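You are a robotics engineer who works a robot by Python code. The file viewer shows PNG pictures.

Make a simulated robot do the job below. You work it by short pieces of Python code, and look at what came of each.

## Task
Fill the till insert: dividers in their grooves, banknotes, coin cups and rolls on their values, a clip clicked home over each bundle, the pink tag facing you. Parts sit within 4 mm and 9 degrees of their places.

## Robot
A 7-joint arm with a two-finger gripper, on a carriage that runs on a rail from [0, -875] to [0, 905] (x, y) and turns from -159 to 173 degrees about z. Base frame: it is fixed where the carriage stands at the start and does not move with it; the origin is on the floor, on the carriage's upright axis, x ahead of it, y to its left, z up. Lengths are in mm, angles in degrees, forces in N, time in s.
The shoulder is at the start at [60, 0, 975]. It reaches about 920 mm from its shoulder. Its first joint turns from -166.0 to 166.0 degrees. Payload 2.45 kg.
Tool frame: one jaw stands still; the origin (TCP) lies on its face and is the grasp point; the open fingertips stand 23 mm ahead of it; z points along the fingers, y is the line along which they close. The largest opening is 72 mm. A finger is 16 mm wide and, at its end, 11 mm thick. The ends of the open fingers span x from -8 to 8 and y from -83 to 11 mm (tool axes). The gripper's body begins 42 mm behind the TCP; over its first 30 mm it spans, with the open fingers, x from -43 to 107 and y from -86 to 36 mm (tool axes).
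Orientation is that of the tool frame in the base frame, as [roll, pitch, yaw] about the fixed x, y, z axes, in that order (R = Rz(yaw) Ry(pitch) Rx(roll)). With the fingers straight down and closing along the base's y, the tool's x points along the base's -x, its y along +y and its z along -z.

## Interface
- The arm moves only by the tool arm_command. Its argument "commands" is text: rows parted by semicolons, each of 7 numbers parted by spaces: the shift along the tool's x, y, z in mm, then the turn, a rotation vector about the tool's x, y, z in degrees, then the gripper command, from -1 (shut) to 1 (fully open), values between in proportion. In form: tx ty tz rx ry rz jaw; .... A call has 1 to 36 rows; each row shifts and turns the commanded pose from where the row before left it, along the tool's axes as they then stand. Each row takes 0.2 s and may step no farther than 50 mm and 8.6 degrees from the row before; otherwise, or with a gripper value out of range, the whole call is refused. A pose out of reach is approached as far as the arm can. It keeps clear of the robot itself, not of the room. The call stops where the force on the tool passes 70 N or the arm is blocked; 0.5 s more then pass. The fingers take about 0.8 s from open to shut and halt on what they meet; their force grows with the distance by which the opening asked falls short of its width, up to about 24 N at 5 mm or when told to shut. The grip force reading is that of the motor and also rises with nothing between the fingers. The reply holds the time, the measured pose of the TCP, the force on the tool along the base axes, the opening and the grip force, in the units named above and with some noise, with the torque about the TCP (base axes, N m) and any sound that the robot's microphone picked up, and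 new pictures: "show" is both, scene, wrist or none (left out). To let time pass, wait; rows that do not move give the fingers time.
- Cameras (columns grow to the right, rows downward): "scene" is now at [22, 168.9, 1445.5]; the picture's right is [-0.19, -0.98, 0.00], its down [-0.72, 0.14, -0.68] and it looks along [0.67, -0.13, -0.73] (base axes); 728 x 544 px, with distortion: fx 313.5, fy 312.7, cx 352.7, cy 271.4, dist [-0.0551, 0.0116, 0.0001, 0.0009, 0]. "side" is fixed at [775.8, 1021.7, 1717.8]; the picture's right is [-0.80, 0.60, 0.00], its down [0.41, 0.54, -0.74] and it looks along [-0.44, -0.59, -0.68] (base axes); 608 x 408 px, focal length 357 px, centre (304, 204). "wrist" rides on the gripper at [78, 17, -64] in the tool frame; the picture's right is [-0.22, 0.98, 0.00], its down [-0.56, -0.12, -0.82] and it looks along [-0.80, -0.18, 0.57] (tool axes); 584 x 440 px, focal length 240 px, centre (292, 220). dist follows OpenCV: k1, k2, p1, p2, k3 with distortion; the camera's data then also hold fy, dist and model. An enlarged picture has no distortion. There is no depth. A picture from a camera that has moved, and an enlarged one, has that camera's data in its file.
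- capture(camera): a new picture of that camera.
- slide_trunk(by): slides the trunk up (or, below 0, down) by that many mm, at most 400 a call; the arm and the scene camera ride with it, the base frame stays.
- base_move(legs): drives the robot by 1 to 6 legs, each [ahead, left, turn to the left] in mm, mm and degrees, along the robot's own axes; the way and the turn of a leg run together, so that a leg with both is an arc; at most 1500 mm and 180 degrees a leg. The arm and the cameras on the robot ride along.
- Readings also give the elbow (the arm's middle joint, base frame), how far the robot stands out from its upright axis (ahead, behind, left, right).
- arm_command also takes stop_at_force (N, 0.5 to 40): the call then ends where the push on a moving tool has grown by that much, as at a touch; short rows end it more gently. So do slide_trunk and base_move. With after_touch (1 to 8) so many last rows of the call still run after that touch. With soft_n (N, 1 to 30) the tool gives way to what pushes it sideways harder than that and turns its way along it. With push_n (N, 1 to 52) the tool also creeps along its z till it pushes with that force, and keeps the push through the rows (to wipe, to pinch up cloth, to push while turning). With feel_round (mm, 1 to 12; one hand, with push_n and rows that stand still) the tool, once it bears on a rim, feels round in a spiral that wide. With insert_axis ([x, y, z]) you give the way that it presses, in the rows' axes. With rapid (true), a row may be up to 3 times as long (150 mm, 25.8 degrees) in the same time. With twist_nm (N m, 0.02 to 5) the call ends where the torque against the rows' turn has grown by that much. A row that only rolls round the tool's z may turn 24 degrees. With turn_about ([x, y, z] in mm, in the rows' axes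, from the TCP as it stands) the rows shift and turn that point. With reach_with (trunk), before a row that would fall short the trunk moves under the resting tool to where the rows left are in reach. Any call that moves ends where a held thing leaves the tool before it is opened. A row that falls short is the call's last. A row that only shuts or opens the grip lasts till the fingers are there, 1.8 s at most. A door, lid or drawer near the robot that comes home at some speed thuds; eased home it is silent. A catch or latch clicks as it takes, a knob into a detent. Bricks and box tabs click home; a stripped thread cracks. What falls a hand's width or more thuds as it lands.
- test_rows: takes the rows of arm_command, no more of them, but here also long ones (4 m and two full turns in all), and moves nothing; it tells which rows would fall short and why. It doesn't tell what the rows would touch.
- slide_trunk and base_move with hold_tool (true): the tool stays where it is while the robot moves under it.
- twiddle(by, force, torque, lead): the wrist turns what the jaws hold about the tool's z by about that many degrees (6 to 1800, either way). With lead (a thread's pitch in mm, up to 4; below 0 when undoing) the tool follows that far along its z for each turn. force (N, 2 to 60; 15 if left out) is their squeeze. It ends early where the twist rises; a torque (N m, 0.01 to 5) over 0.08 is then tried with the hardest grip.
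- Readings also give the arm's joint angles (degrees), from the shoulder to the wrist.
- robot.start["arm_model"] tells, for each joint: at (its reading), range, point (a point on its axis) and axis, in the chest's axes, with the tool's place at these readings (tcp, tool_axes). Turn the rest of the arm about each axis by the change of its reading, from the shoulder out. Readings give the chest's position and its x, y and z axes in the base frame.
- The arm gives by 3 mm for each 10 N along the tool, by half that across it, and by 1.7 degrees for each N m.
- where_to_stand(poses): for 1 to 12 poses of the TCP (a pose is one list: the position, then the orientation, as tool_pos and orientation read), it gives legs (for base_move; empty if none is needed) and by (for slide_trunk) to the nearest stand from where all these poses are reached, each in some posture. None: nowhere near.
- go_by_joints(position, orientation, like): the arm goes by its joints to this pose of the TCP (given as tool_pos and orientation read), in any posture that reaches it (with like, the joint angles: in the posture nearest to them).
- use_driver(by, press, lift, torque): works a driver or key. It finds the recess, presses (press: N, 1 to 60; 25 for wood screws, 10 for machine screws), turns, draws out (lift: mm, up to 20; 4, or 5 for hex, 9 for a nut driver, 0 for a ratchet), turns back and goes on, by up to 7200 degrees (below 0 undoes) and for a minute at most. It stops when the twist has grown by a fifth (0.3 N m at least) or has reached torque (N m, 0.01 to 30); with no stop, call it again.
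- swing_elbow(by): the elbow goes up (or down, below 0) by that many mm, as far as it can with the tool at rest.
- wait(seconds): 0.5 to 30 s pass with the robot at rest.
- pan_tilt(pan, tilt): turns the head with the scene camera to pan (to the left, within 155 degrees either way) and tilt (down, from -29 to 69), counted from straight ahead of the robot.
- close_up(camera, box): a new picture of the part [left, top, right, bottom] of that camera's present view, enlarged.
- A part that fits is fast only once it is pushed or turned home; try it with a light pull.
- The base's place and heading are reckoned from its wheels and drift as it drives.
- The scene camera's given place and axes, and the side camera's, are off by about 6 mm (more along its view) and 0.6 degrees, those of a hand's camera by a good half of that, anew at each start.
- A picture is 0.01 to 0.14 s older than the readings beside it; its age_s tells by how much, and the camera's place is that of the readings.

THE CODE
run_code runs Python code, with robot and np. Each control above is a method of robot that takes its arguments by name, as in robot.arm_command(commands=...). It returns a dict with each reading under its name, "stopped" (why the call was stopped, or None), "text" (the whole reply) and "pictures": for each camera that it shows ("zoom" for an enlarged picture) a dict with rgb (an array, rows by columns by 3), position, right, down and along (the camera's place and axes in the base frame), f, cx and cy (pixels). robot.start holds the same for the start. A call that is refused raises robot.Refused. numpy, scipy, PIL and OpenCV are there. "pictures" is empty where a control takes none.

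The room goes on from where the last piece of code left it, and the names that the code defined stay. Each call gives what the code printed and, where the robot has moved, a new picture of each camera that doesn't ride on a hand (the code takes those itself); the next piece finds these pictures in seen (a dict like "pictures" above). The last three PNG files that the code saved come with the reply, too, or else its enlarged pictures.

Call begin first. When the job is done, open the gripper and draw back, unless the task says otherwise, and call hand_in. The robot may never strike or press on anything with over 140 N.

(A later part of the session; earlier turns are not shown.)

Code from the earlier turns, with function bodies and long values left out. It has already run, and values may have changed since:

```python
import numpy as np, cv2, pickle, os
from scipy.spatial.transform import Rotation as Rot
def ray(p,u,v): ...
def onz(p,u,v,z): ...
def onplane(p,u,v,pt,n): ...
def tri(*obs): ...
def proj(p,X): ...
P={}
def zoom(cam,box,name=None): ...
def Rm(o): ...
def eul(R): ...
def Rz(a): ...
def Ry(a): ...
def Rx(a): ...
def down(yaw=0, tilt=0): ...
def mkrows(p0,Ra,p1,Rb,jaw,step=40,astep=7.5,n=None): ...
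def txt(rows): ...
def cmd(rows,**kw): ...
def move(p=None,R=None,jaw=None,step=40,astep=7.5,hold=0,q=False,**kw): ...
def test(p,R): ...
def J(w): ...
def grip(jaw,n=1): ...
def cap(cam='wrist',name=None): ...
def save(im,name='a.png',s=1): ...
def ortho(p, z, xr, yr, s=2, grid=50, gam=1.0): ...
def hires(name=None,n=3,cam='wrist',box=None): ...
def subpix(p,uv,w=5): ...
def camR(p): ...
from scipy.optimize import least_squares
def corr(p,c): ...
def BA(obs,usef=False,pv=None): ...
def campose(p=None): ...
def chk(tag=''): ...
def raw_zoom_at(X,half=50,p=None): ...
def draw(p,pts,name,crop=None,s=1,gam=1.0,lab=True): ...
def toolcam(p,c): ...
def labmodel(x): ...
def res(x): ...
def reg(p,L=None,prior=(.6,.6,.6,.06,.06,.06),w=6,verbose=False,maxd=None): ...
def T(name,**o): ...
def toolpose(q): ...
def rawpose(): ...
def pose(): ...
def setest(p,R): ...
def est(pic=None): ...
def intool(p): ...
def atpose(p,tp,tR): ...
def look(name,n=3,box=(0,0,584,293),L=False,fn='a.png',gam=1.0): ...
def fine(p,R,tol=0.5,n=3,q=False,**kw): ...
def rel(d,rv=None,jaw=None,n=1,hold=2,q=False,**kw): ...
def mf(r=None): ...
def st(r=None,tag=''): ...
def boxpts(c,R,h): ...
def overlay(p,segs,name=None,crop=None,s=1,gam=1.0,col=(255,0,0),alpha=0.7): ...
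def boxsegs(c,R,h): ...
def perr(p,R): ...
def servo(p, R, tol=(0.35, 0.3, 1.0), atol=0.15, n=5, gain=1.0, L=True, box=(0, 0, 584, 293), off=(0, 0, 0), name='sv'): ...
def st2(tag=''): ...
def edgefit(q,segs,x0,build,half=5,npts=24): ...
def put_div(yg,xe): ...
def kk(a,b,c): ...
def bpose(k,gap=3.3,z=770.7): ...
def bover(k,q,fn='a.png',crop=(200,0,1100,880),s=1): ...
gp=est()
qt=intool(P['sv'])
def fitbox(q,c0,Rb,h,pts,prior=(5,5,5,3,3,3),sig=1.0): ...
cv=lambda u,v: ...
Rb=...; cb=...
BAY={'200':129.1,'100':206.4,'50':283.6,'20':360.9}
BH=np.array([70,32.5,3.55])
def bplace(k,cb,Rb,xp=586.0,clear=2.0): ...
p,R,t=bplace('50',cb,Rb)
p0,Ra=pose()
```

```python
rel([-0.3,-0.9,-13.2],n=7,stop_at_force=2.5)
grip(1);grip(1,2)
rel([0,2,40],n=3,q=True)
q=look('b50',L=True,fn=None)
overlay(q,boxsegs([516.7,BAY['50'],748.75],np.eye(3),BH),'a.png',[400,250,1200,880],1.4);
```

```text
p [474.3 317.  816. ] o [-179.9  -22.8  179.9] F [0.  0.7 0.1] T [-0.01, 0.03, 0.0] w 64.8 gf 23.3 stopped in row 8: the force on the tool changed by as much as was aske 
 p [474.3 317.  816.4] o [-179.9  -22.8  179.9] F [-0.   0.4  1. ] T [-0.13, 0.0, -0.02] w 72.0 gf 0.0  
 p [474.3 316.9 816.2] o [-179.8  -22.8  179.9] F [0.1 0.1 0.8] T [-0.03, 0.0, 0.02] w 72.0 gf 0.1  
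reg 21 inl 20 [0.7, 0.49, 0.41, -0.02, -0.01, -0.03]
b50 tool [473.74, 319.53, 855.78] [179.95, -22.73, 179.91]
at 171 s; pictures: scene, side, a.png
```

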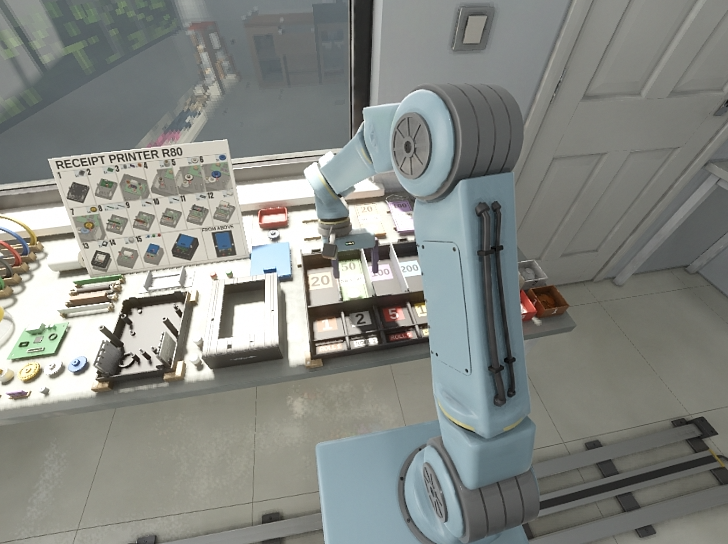

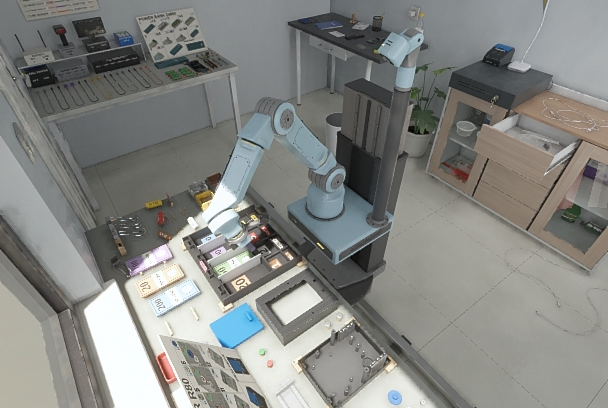

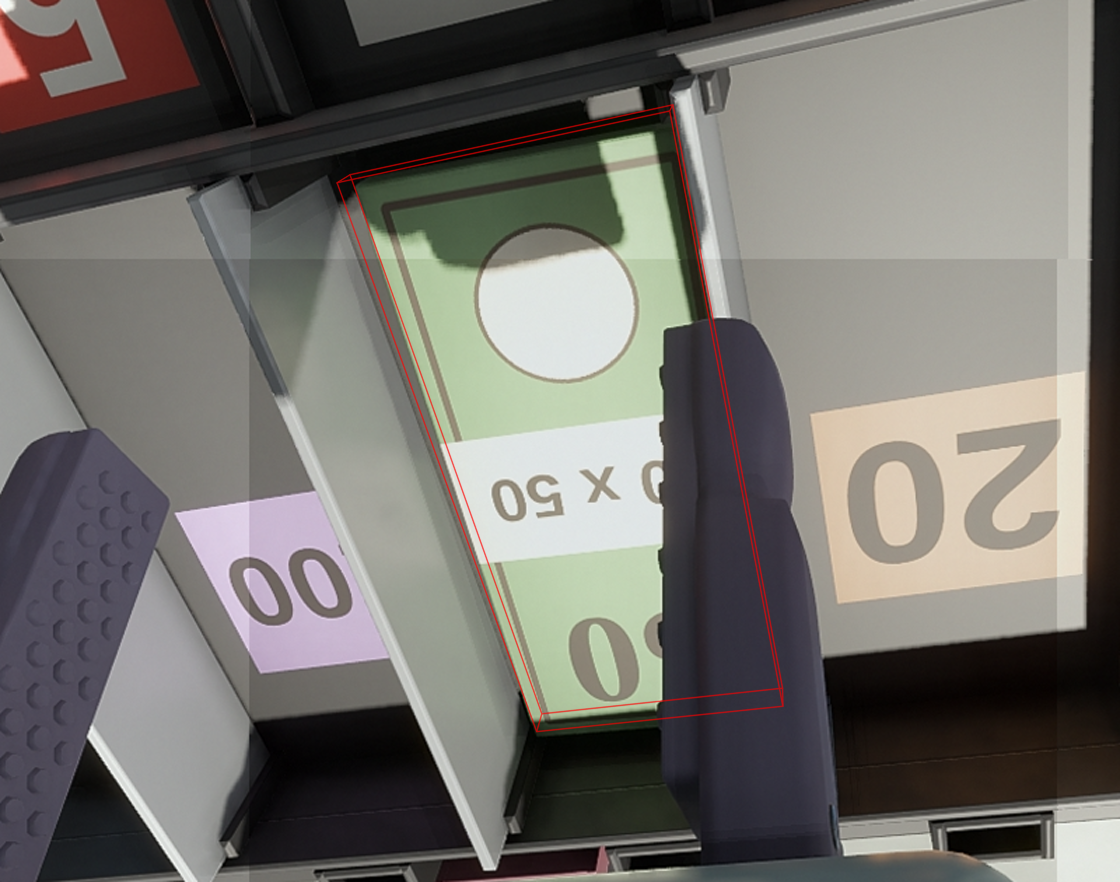

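```python
cv=lambda u,v:np.array([400+u/1.4,250+v/1.4])
for uv in [(356,181),(536,735),(668,127),(384,207),(440,443),(480,564)]: print(onz(q,*cv(*uv),752.3))
save(ortho(q,752.3,(430,600),(235,335),4,10),'b.png')
p,R=bpose('200')
move([600,p[1],870],down(0,10),q=True)
move(p+[0,0,90],R,q=True)
fine(p+[0,0,22],R,tol=0.8)
q=look('sv',fn=None,box=(0,0,389,293));bover('200',q,crop=(200,300,1100,880))
```

```text
[447.1 254.9 752.3]
[587.8 250.6 752.3]
[449.2 315.3 752.3]
[452.6 258.5 752.3]
[502.3 252.9 752.3]
[534.  252.1 752.3]
fine 3 err [-0.4 -0.   1.5] [0.08, -0.31, -0.07] F [0.7, 1.3, 0.6] w 72.0
sv tool [670.98, 315.06, 794.23] [179.93, 0.31, -179.08]
at 175 s; pictures: scene, side, b.png, a.png
```

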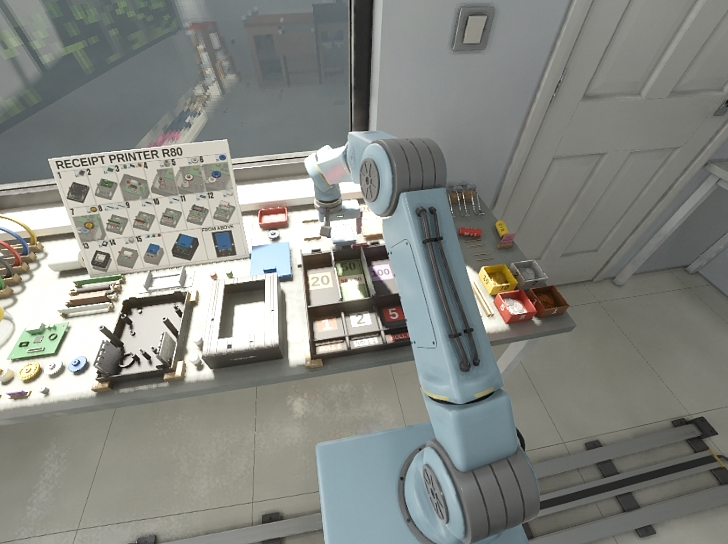

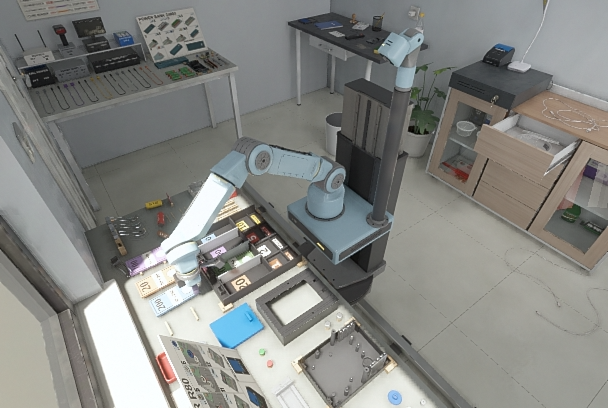

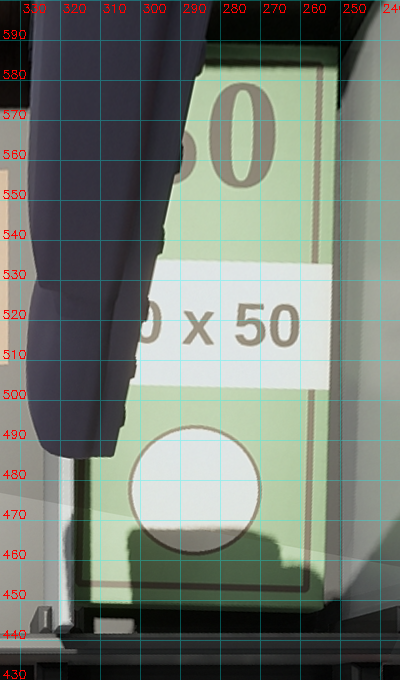

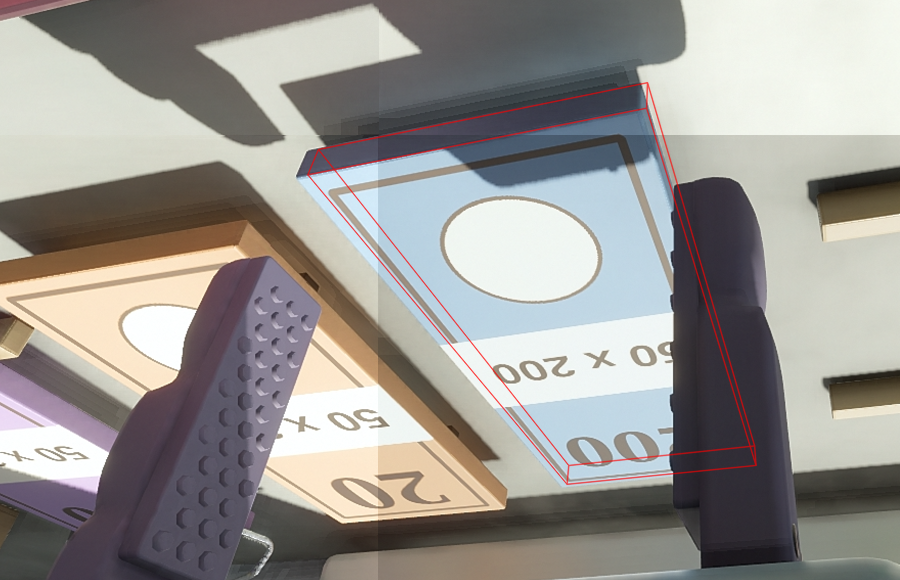

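```python
def bpick(k,dy=0):
    p,R=bpose(k,gap=3.0,z=770.3);p=p+[0,dy,0]
    move(p+[0,0,12],R,step=6,q=True)
    r=move(p,R,step=3,hold=2,stop_at_force=3)
    assert not r['stopped']
    est()
    r=move(p+R@np.array([0,-2.8,0]),R,step=2,hold=2,stop_at_force=4)
    grip(J(62));grip(-1,2);print(est()[0])
def blift():
    rel([0,0,12],n=4,q=True)
    rel([0,0,50],n=4)
    q=look('sv',fn=None,box=(0,0,389,293));qt=intool(P['sv'])
    overlay(qt,boxsegs([-59,-32.7,18.7],Rz(0.33),BH),'a.png',[400,420,1000,880],1.5)
    return qt
bpick('200',-1.6);qt=blift()
```

```text
p [671.4 313.1 770.3] o [-180.     0.3 -179. ] F [ 0.1 -0.1  0.1] T [-0.01, -0.01, 0.01] w 72.0 gf 0.1  
 p [671.  312.  769.7] o [-179.6   -0.3 -179. ] F [ 0.1 -0.3 -0.1] T [0.0, 0.01, -0.02] w 72.0 gf 0.1  
 p [671.1 311.9 769.6] o [-179.5   -0.4 -179. ] F [ 0.  -0.1  0.1] T [-0.02, -0.01, 0.0] w 65.2 gf 15.7  
 p [671.1 311.8 769.6] o [-179.4   -0.4 -179. ] F [-0.  -0.5  0. ] T [-0.04, 0.02, 0.03] w 64.6 gf 24.0  
[671.6 311.6 769.8]
 p [670.  312.9 833.5] o [-179.5   -0.4 -179. ] F [-0.3 -0.3 -0.2] T [0.01, 0.03, 0.05] w 64.6 gf 23.5  
sv tool [669.96, 311.67, 833.72] [-179.62, -0.49, -179.04]
at 183 s; pictures: scene, side, a.png
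```

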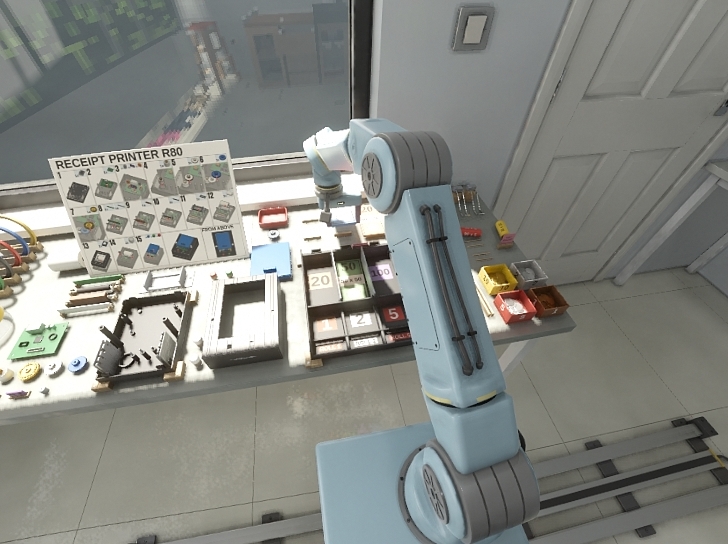

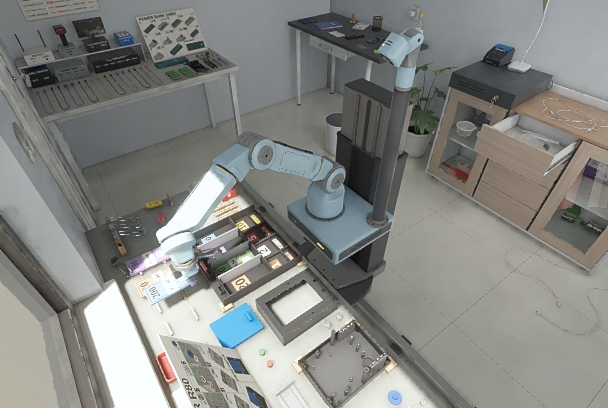

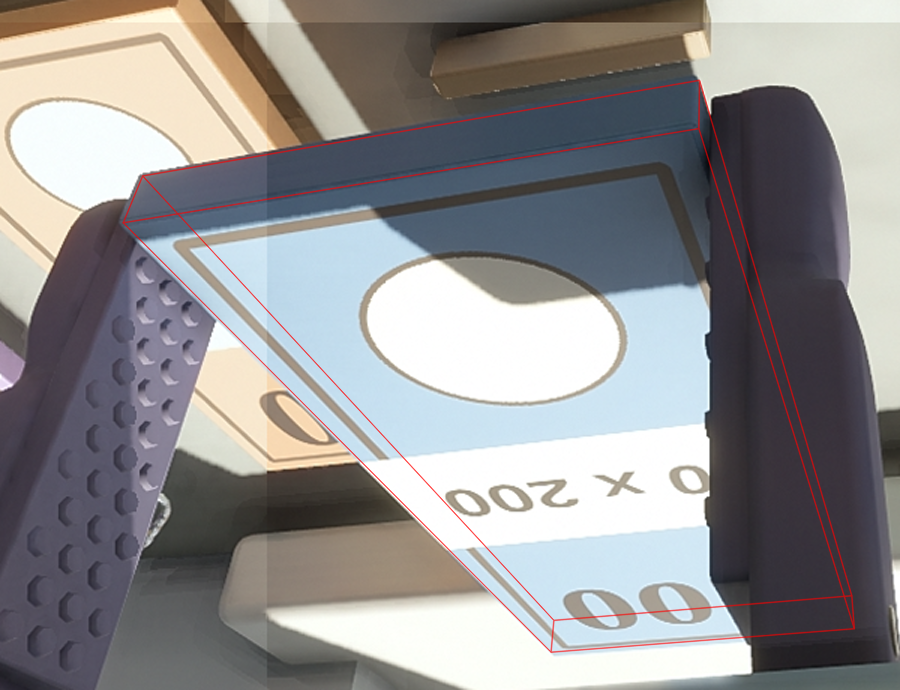

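```python
def bput(k,cb,Rb,xp=585.0,dy=-0.5):
    p,R,t=bplace(k,cb,Rb,xp,clear=3.0);p=p+[0,dy,0]
    p0,Ra=pose()
    move([p0[0]-20,p0[1],872],Ra,step=20,q=True)
    move([500,p[1],877],down(0,5),step=25,q=True)
    move(p+[0,0,62],R,step=15,astep=4,hold=2,q=True)
    look('sv',L=True,fn=None)
    r=move(p+[0,0,12],R,step=8,hold=2,stop_at_force=3);assert not r['stopped']
    look('sv',L=True,fn=None);print(perr(p,R))
    move(p+[0,0,-0.5],R,step=2,hold=2,stop_at_force=2.5)
    look('sv',L=True,fn=None);print(perr(p,R))
    grip(1);grip(1,2)
    rel([0,0,45],n=3,q=True)
    move([474,BAY[k]+12,865],R,hold=2,q=True)
    q=look('b'+k,L=True,fn=None)
    im=ortho(q,752.3,(430,600),(BAY[k]-50,BAY[k]+50),4,10)
    cv2.rectangle(im,(int(17.5*4),int((600-586.7)*4)),(int(82.5*4),int((600-446.7)*4)),(255,0,0),1);save(im,'b.png')
cb0,Rb0=np.array([-59,-32.7,18.7]),Rz(0.33)
bput('200',cb0,Rb0)
```

```text
reg 15 inl 12 [0.36, -1.16, 0.03, 0.05, 0.05, -0.0]
sv tool [475.75, 162.36, 879.59] [179.65, -23.68, 179.82]
 p [475.4 162.7 828.9] o [-179.8  -23.7 -179.8] F [ 0.2 -0.2 -0.3] T [0.04, 0.01, 0.0] w 64.6 gf 23.2  
reg 13 inl 9 [-0.34, -0.12, 1.24, 0.01, -0.01, -0.01]
sv tool [474.95, 162.37, 828.81] [-179.88, -23.81, -179.82]
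(array([-0.8,  0.8, 11.4]), array([-0.1,  0.1,  0.2]))
 p [476.3 162.7 816.9] o [-179.6  -23.4 -179.9] F [-0.2  0.6  1.4] T [-0.07, -0.13, -0.02] w 64.6 gf 23.7  
reg 12 inl 10 [0.26, 0.49, 0.99, 0.01, 0.04, 0.01]
sv tool [476.44, 162.16, 816.68] [-179.68, -23.51, -179.88]
(array([ 0.6,  0.6, -0.7]), array([-0.3, -0.2,  0.2]))
 p [476.2 161.8 815.7] o [ 179.9  -23.6 -179.9] F [-0.3  0.5  0.8] T [0.0, -0.01, 0.02] w 72.1 gf 0.1  
 p [476.3 161.8 815.7] o [ 179.8  -23.6 -180. ] F [0.  0.  0.1] T [0.02, -0.03, 0.06] w 72.1 gf 0.0  
reg 13 inl 11 [-0.22, 0.18, 0.77, 0.0, 0.02, -0.02]
b200 tool [477.47, 140.91, 864.41] [-179.67, -23.7, 179.81]
at 195 s; pictures: scene, side, b.png
```

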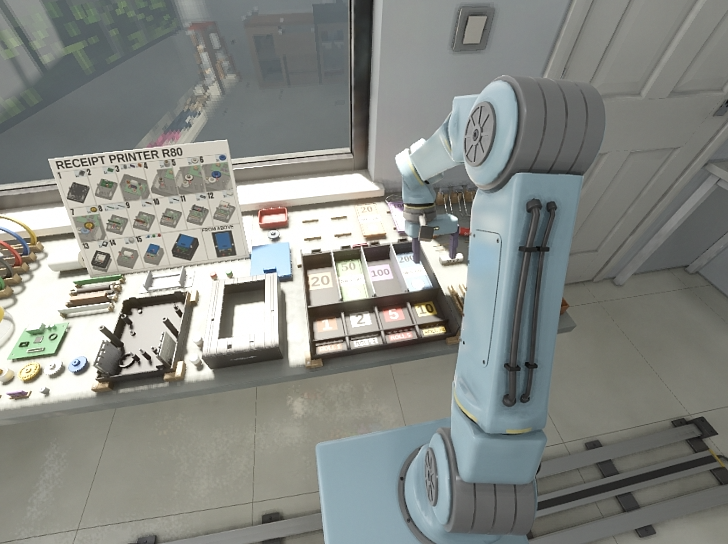

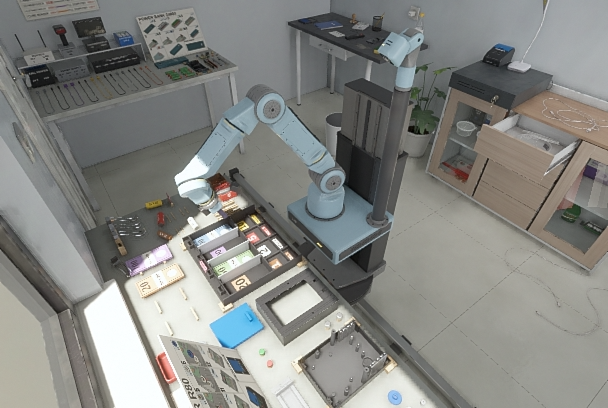

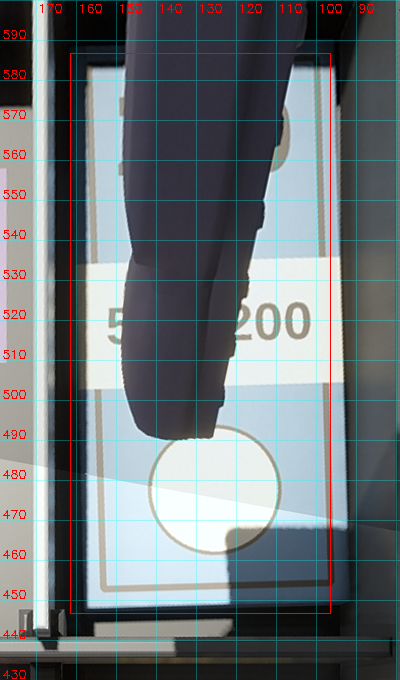

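```python
def bhover(k):
    p,R=bpose(k)
    move([600,p[1],875],down(0,10),q=True)
    move(p+[0,0,90],R,q=True)
    fine(p+[0,0,22],R,tol=0.8)
    q=look('sv',fn=None,box=(0,0,389,293));bover(k,q,crop=(200,300,1100,880));return q
q=bhover('20')
```

```text
fine 3 err [-0.2 -0.8 -0.3] [-0.23, 0.01, 0.24] F [-0.2, 0.4, 0.5] w 72.1
sv tool [685.84, 224.28, 792.44] [-179.77, -0.01, -179.76]
at 200 s; pictures: scene, side, a.png
```

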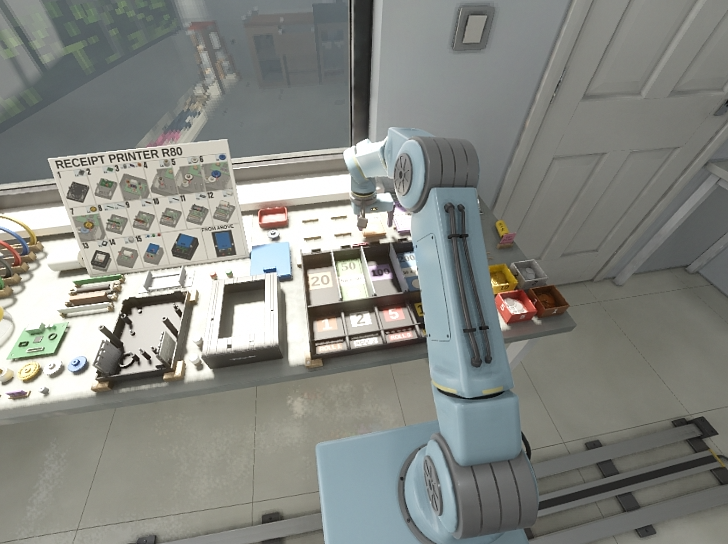

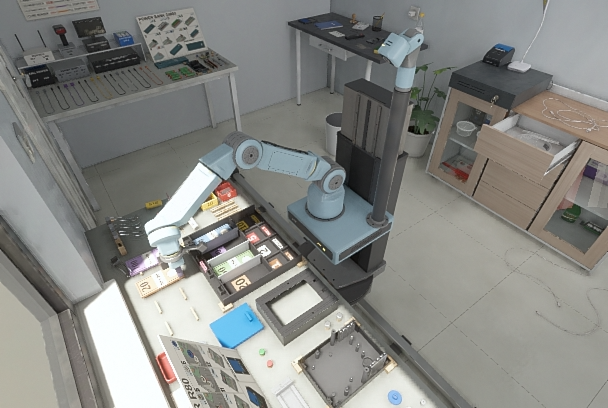

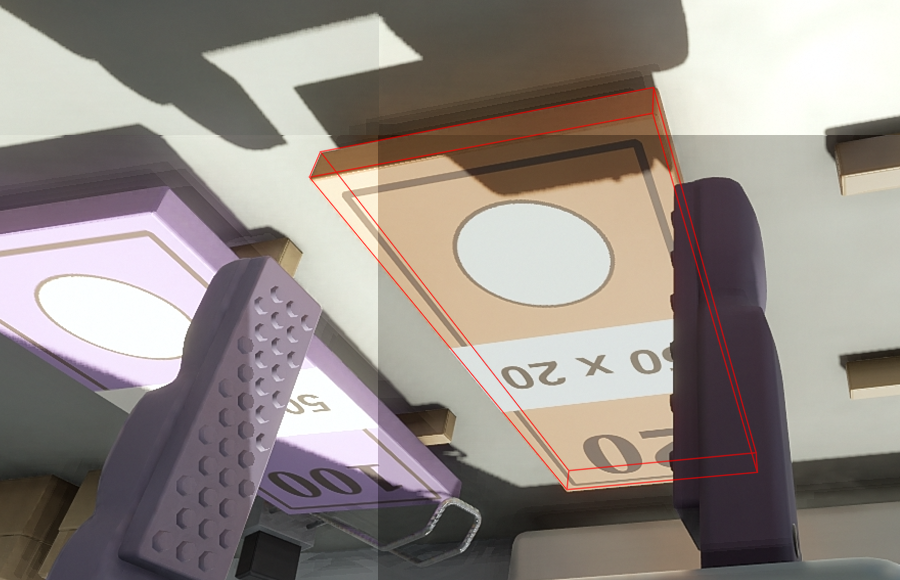

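```python
T('runner100 a',sv=(200+301,300+253),n1=(799,440),k1=(1030,140))
bpick('20',0.3);qt=blift()
```

```text
runner100 a [706.9 126.  739. ] err [0.8 1.5 0.8]
 p [686.1 224.6 770. ] o [179.8   0.1 179.7] F [ 0.2  0.2 -0.2] T [0.0, -0.02, -0.03] w 72.1 gf 0.0  
 p [686.  223.8 771.4] o [-179.6    0.  -179.6] F [ 0.1  0.2 -0.2] T [0.0, 0.0, 0.0] w 72.1 gf 0.0  
 p [686.1 223.7 771.4] o [-179.6    0.  -179.6] F [-0.   0.1 -0.2] T [0.01, 0.01, 0.0] w 65.2 gf 15.8  
 p [686.1 223.7 771.4] o [-179.5   -0.1 -179.8] F [-0.2 -0.1  0.1] T [-0.01, -0.01, -0.01] w 65.0 gf 22.9  
[685.9 223.8 771.3]
 p [686.8 223.7 831.7] o [-179.7   -0.1 -179.7] F [ 0.  -0.1 -0.6] T [0.01, 0.02, 0.0] w 65.0 gf 24.1  
sv tool [686.49, 223.02, 832.28] [-179.76, -0.02, -179.67]
at 207 s; pictures: scene, side, a.png
```

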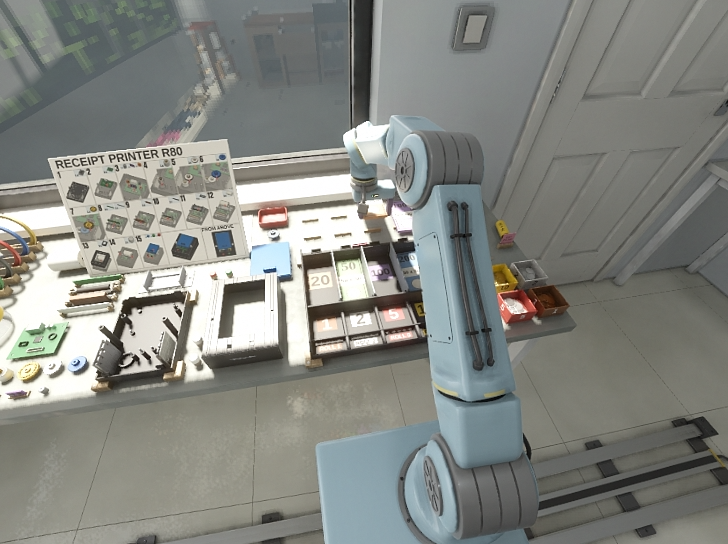

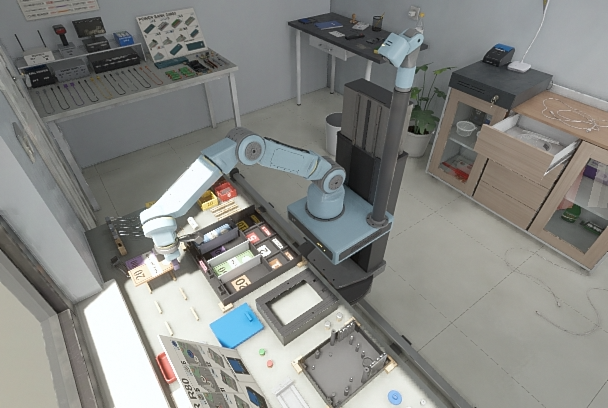

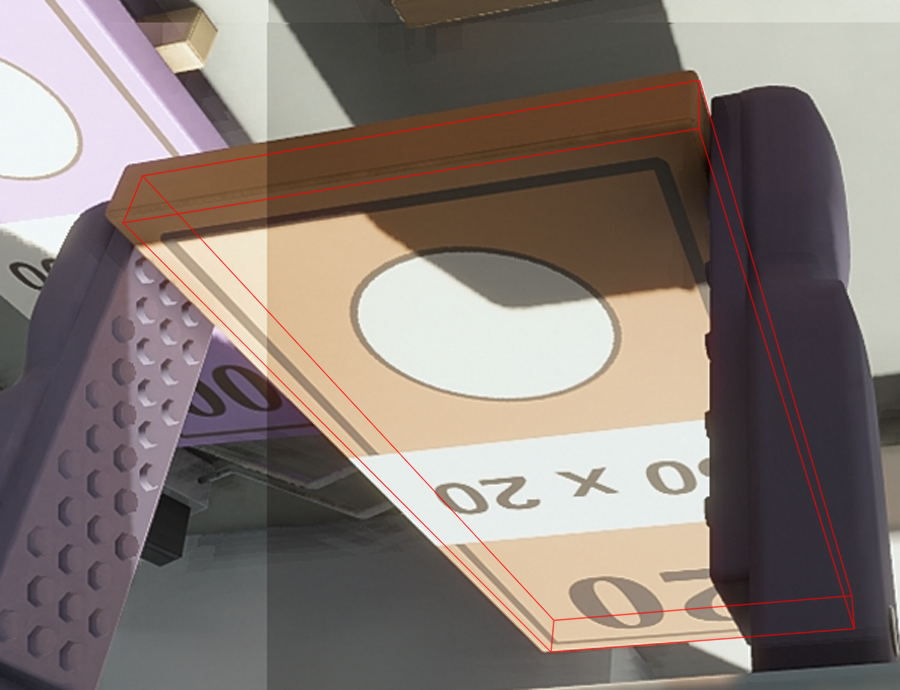

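```python
bput('20',np.array([-57.5,-32.8,18.7]),Rb0,xp=583.8,dy=0)
q=bhover('100')
```

```text
reg 17 inl 15 [1.11, -0.16, 0.19, -0.01, 0.0, -0.03]
sv tool [478.79, 396.54, 878.78] [-179.85, -24.03, 179.67]
 p [474.6 393.9 829.8] o [-179.8  -24.  -179.8] F [-0.  -0.1 -0.2] T [0.02, 0.04, -0.02] w 65.0 gf 23.3  
reg 11 inl 11 [1.4, 0.5, -0.41, -0.01, -0.01, 0.04]
sv tool [475.43, 394.57, 828.3] [-179.86, -24.03, -179.82]
(array([-0.9,  0.6, 10.9]), array([-0.1,  0. ,  0.2]))
 p [475.9 391.9 818.2] o [-179.8  -23.9 -179.7] F [-0.  -0.3  0.2] T [0.01, -0.01, 0.03] w 65.0 gf 23.9  
reg 14 inl 11 [0.25, -1.34, -0.78, -0.22, -0.01, 0.07]
sv tool [476.63, 392.82, 817.68] [-179.93, -23.75, -179.79]
(array([ 0.3, -1.2,  0.3]), array([-0.1, -0.3,  0.2]))
 p [475.7 391.7 817.8] o [ 179.7  -23.8 -179.6] F [ 0.  -0.1 -0.1] T [-0.02, -0.02, -0.01] w 72.0 gf 0.1  
 p [475.8 391.8 817.9] o [ 179.7  -23.8 -179.6] F [0.  0.1 0.3] T [-0.01, 0.0, 0.01] w 72.0 gf 0.0  
reg 20 inl 14 [0.71, 0.09, 0.38, -0.02, -0.01, 0.03]
b20 tool [473.66, 373.18, 864.89] [-179.93, -23.87, 179.69]
fine 3 err [ 0.2 -0.3 -0.6] [0.4, -0.06, -0.41] F [-0.2, -0.2, -0.7] w 72.0
sv tool [686.98, 123.86, 792.14] [179.6, 0.04, 177.29]
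at 225 s; pictures: scene, side, b.png, a.png
```

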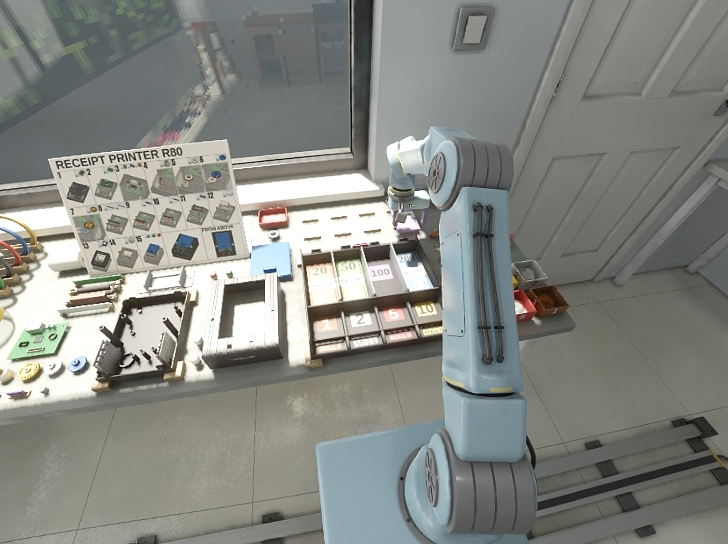

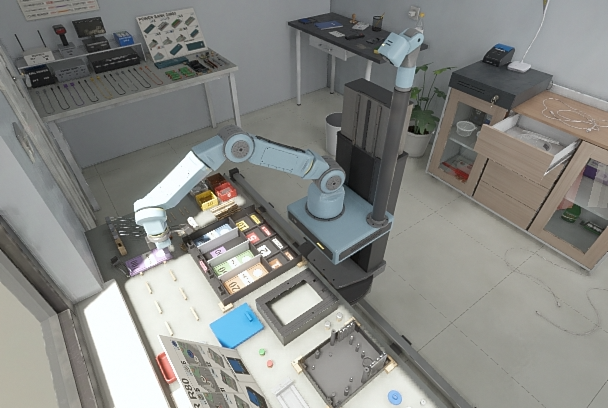

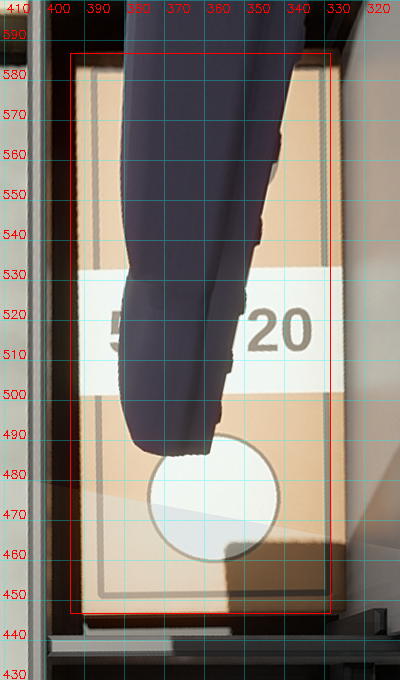

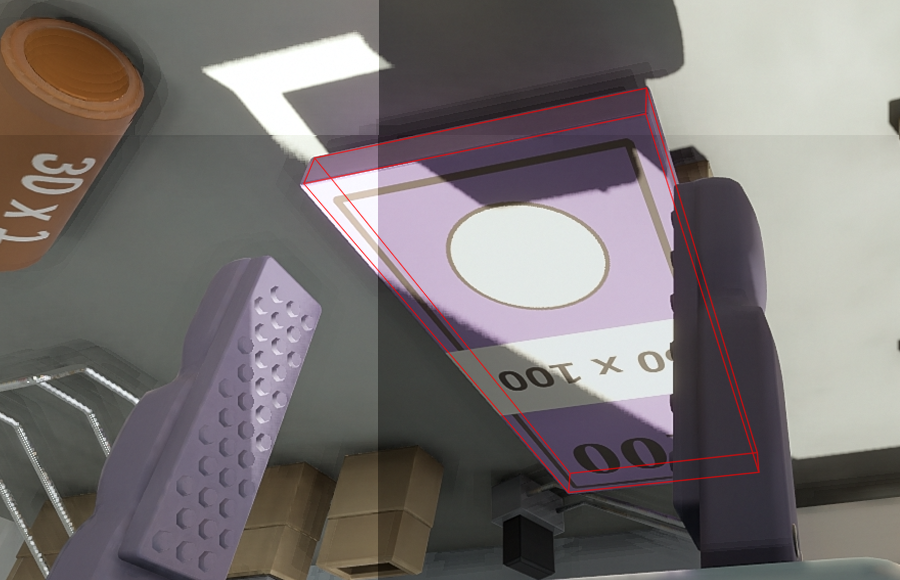

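```python
bpick('100',0.0)
rel([-16,0.6,1.0],n=8,stop_at_force=4)
z=raw_zoom_at(np.array([820,75,755.]),70);save(z,'b.png')
qt=blift()
```

```text
p [688.  123.9 770.9] o [-179.9    0.   177.7] F [0.1 0.1 0. ] T [0.0, 0.0, -0.01] w 72.0 gf 0.1  
 p [685.1 121.8 769.8] o [179.8   0.2 177.7] F [0.2 0.2 0.4] T [0.0, 0.02, 0.0] w 72.0 gf 0.1  
 p [685.2 121.9 770.2] o [179.8  -0.1 177.7] F [0.  0.2 0.4] T [0.0, 0.0, 0.0] w 64.9 gf 16.2  
 p [685.1 121.9 770.2] o [179.8  -0.1 177.7] F [-0.1  0.1 -0. ] T [0.0, 0.01, -0.01] w 64.9 gf 23.8  
[685.8 122.3 770.1]
 p [669.8 122.7 771. ] o [179.8  -0.2 177.7] F [-0.1 -0.1  0.4] T [0.0, 0.04, -0.01] w 64.9 gf 23.5  
 p [669.8 122.3 832.7] o [179.8  -0.2 177.7] F [-0.1 -0.  -0.4] T [0.01, 0.03, -0.01] w 64.9 gf 23.3  
sv tool [669.9, 121.76, 832.3] [179.61, -0.28, 177.66]
at 235 s; pictures: scene, side, b.png, a.png
```

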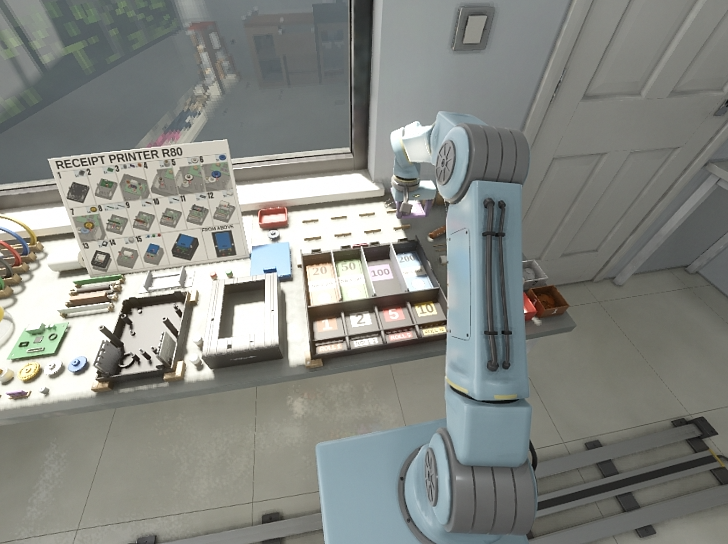

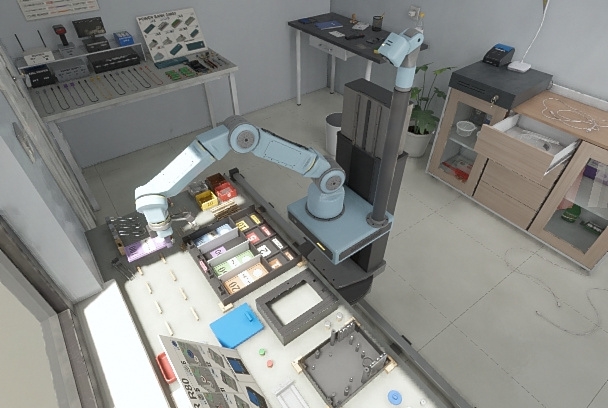

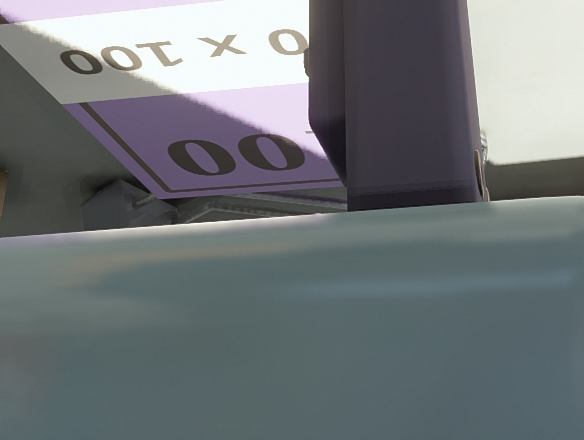

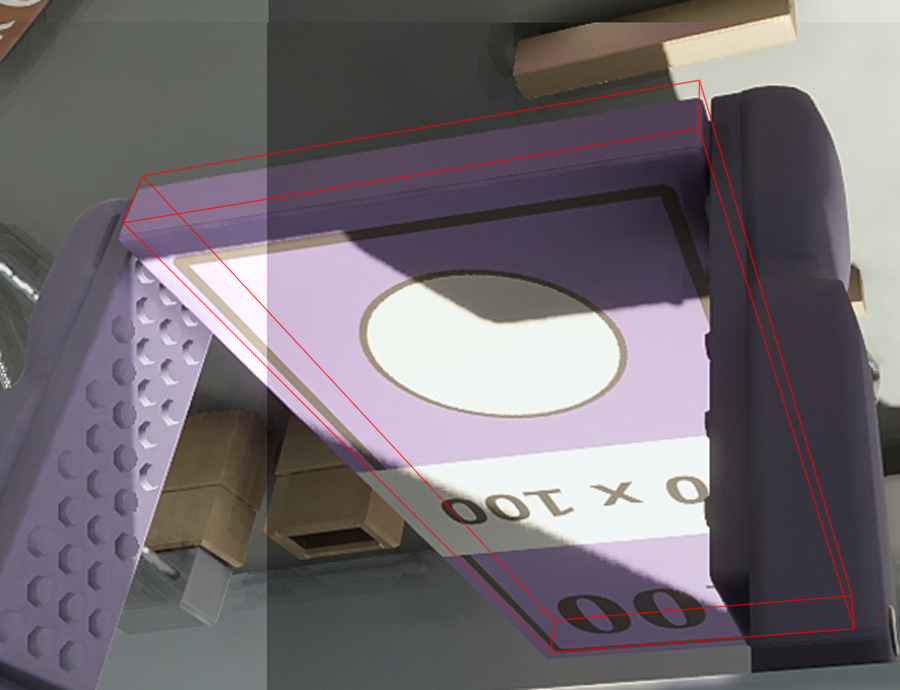

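```python
cv=lambda u,v:np.array([400+u/1.5,420+v/1.5])
cb,Rb=fitbox(qt,cb0,Rb0,BH,[((1,1,-1),cv(702,153)),((1,-1,-1),cv(119,238)),((1,1,1),cv(703,100)),((1,-1,1),cv(138,190)),((-1,-1,-1),cv(548,658))],prior=(5,.3,3,.3,2,.5))
bput('100',cb,Rb,xp=583.8,dy=1.2)
```

```text
fit [-59.1 -32.8  16.7] [-0.37, 0.48, 0.36] res [0.2, -1.3, -0.3, 0.5, 0.1, 0.6, 0.3, 0.3, -0.0, -0.1]
reg 12 inl 12 [0.89, 0.06, -0.7, 0.0, -0.06, 0.14]
sv tool [474.32, 242.03, 879.91] [-179.94, -24.33, 179.77]
 p [474.4 241.6 829.6] o [-179.8  -24.3  179.7] F [-0.1 -0.3 -0.7] T [0.02, -0.02, 0.03] w 64.9 gf 23.6  
reg 13 inl 12 [-0.38, -0.38, -0.38, -0.0, -0.02, -0.04]
sv tool [474.65, 240.62, 829.09] [-179.91, -24.26, 179.72]
(array([-0. , -0.5, 11.8]), array([-0.1, -0. , -0.3]))
 p [473.9 240.4 819.2] o [-179.7  -24.2 -179.9] F [-0.5  0.1  0.3] T [0.03, -0.09, -0.02] w 64.9 gf 23.7  
reg 13 inl 13 [-0.1, -0.16, 0.72, 0.03, -0.02, -0.0]
sv tool [474.73, 241.05, 818.21] [-179.9, -24.17, -179.79]
(array([ 0.1, -0.1,  0.9]), array([-0.1, -0.1,  0.2]))
 p [473.  240.7 817.6] o [-179.7  -24.1 -179.9] F [-0.3  0.1  0.6] T [0.0, 0.01, -0.03] w 72.2 gf 0.0  
 p [473.  240.7 817.6] o [-179.7  -24.2 -179.9] F [ 0.1 -0.2  0.1] T [-0.01, 0.0, -0.02] w 72.2 gf 0.1  
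reg 13 inl 13 [0.21, 0.83, 0.08, -0.01, -0.01, 0.06]
b100 tool [473.25, 217.91, 865.39] [179.99, -24.72, -179.74]
at 247 s; pictures: scene, side, b.png
```

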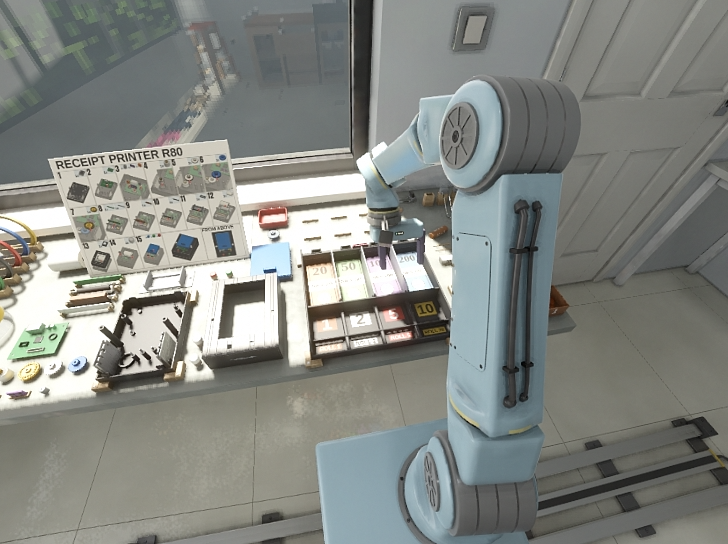

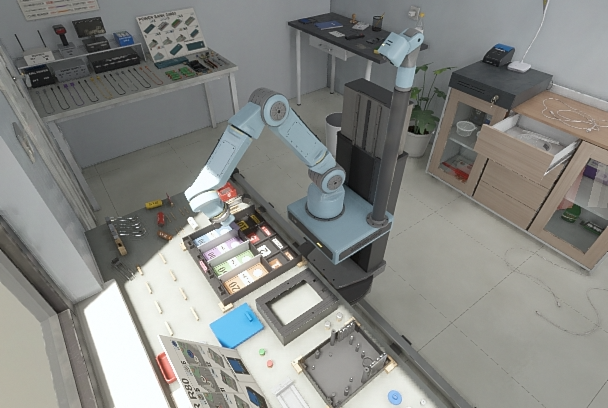

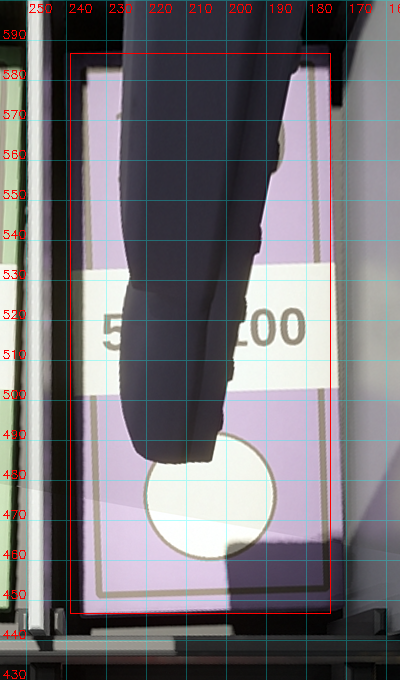

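```python
def bshow(k,q,fn='b.png'):
    im=ortho(q,752.3,(430,600),(BAY[k]-50,BAY[k]+50),4,10)
    cv2.rectangle(im,(int(17.5*4),int((600-586.7)*4)),(int(82.5*4),int((600-446.7)*4)),(255,0,0),1)
    if fn: save(im,fn)
    return im
def drag(x,y,d,f=4,rv=None):
    move([x,y,850],down(0,0),jaw=-1,q=True)
    move([x,y,783],down(0,0),step=20,hold=2,q=True,stop_at_force=5)
    est()
    r=move([x,y,770],down(0,0),step=1.5,stop_at_force=2)
    rel([0,0,-1.3*f/4],hold=3)
    a=est()[0]
    rel([d[0],d[1],0],rv=rv,n=4,hold=3)
    b=est()[0];print('moved',b-a)
    rel([0,0,5],n=2,q=True);rel([0,0,75],n=3,q=True)
def bview(k):
    move([474,BAY[k]+12,865],down(0,23),hold=2,q=True)
    return look('b'+k,L=True,fn=None)
drag(518.5,125.8,(-1.8,3.6))
q=bview('200');bshow('200',q);
```

```text
p [518.3 125.9 777.2] o [-179.7   -0.2  179.9] F [ 0.3 -0.6  0.5] T [-0.02, -0.03, -0.01] w 0.1 gf 18.0 stopped in row 6: the force on the tool changed by as much as was aske 
 p [518.3 125.8 777.2] o [-179.7   -0.1  179.9] F [-0.3  0.1  2.2] T [0.01, -0.01, 0.03] w 0.1 gf 17.3  
 p [516.7 129.9 776.9] o [-179.7   -0.1  179.9] F [ 0.5 -0.6  3. ] T [0.01, -0.07, -0.01] w 0.1 gf 17.6  
moved [-1.8  3.7 -0. ]
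reg 8 inl 8 [0.18, 0.01, 0.29, -0.01, -0.01, 0.02]
b200 tool [475.71, 140.38, 864.62] [179.8, -22.98, -179.95]
at 260 s; pictures: scene, side, b.png
```

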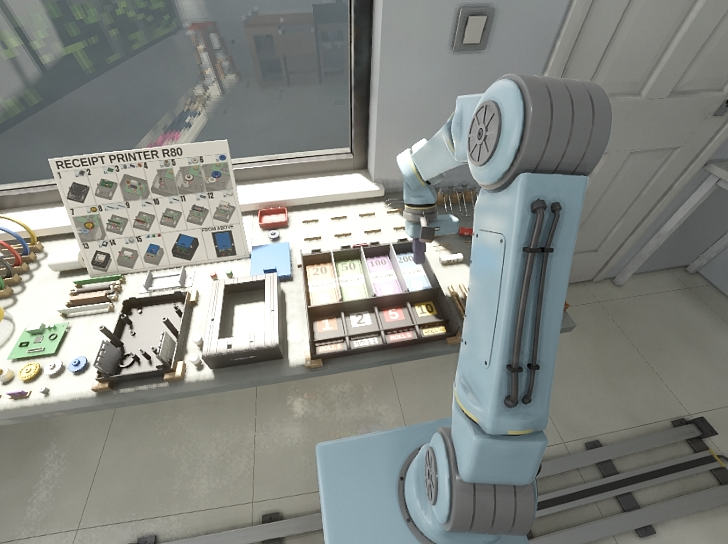

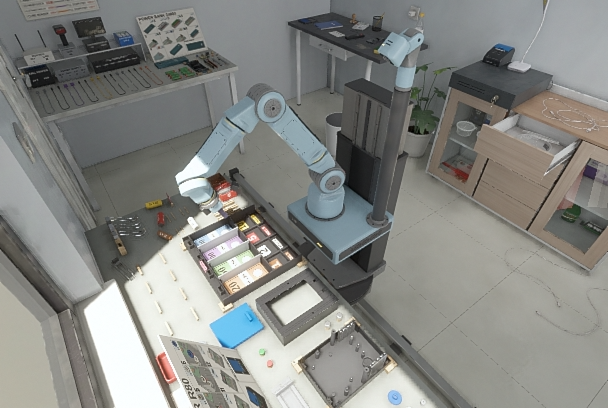

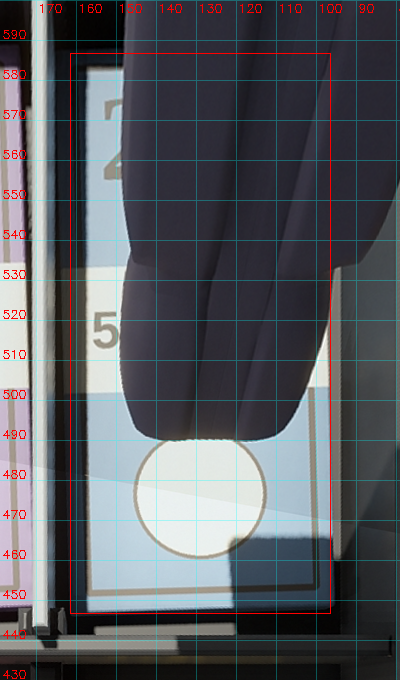

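```python
drag(517.5,205,(-0.7,1.5))
drag(518.4,285.2,(-1.7,-1.6),rv=[0,0,1.0])
drag(516.7,358.2,(0,2.7))
grip(1)
ims=[]
for k in ['20','50','100','200']:
    q=bview(k);ims.append(bshow(k,q,None))
save(np.hstack(ims),'b.png')
```

```text
p [516.6 204.3 777.6] o [-179.8    0.1 -179.9] F [-1.   0.6  0. ] T [-0.03, 0.03, -0.03] w 0.1 gf 18.2 stopped in row 6: the force on the tool changed by as much as was aske 
 p [516.6 204.2 777.6] o [-179.9    0.1 -179.9] F [-0.2 -0.3  3. ] T [0.02, 0.01, 0.0] w 0.1 gf 18.0  
 p [515.8 205.6 776.1] o [-179.8    0.2 -179.9] F [ 0.8 -2.   5.3] T [-0.04, 0.02, -0.01] w 0.1 gf 17.6  
moved [-2.2  1.4  0.3]
 p [517.7 284.7 777.3] o [ 179.8   -0.3 -179.9] F [0.5 0.  0.2] T [0.02, -0.01, -0.02] w 0.1 gf 18.4 stopped in row 6: the force on the tool changed by as much as was aske 
 p [517.7 284.7 777.3] o [ 179.8   -0.2 -179.9] F [-0.2 -0.2  2.9] T [-0.02, -0.01, -0.03] w 0.1 gf 17.4  
 p [516.3 284.3 777. ] o [ 179.8    0.1 -179. ] F [0.4 0.8 5.1] T [-0.01, 0.0, -0.01] w 0.1 gf 17.9  
moved [-0.9 -2.2 -0.8]
 p [517.  356.9 776.9] o [-179.8    0.   179.7] F [ 0.3  0.3 -0.5] T [-0.01, 0.0, -0.03] w 0.1 gf 18.3 stopped in row 6: the force on the tool changed by as much as was aske 
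 p [517.  356.9 776.9] o [-179.9    0.1  179.7] F [-0.1 -0.5  5.3] T [0.02, 0.04, 0.02] w 0.1 gf 18.4  
 p [517.2 360.2 776.7] o [-179.8    0.1  179.7] F [-0.8 -1.9  5.5] T [0.0, 0.06, -0.03] w 0.1 gf 17.9  
moved [1.4 1.6 0.4]
 p [517.1 360.5 854.5] o [-179.8    0.2 -179.8] F [-0.2  0.2 -0.3] T [-0.02, -0.01, -0.01] w 71.6 gf 0.0  
reg 17 inl 14 [-0.0, -0.45, 0.67, 0.03, 0.01, 0.02]
b20 tool [473.78, 374.36, 867.24] [179.89, -23.05, -179.99]
reg 17 inl 14 [-0.39, 0.14, 0.04, -0.01, -0.01, 0.1]
b50 tool [473.86, 294.36, 863.69] [179.81, -23.06, -179.93]
reg 7 inl 5 [2.29, 0.21, 0.86, -0.02, -0.0, 0.01]
b100 tool [474.86, 217.41, 865.02] [179.88, -23.07, -179.98]
reg 11 inl 8 [0.0, -0.08, -0.06, 0.02, 0.0, -0.02]
b200 tool [471.7, 142.06, 867.08] [-179.76, -23.12, 179.89]
at 296 s; pictures: scene, side, b.png
```

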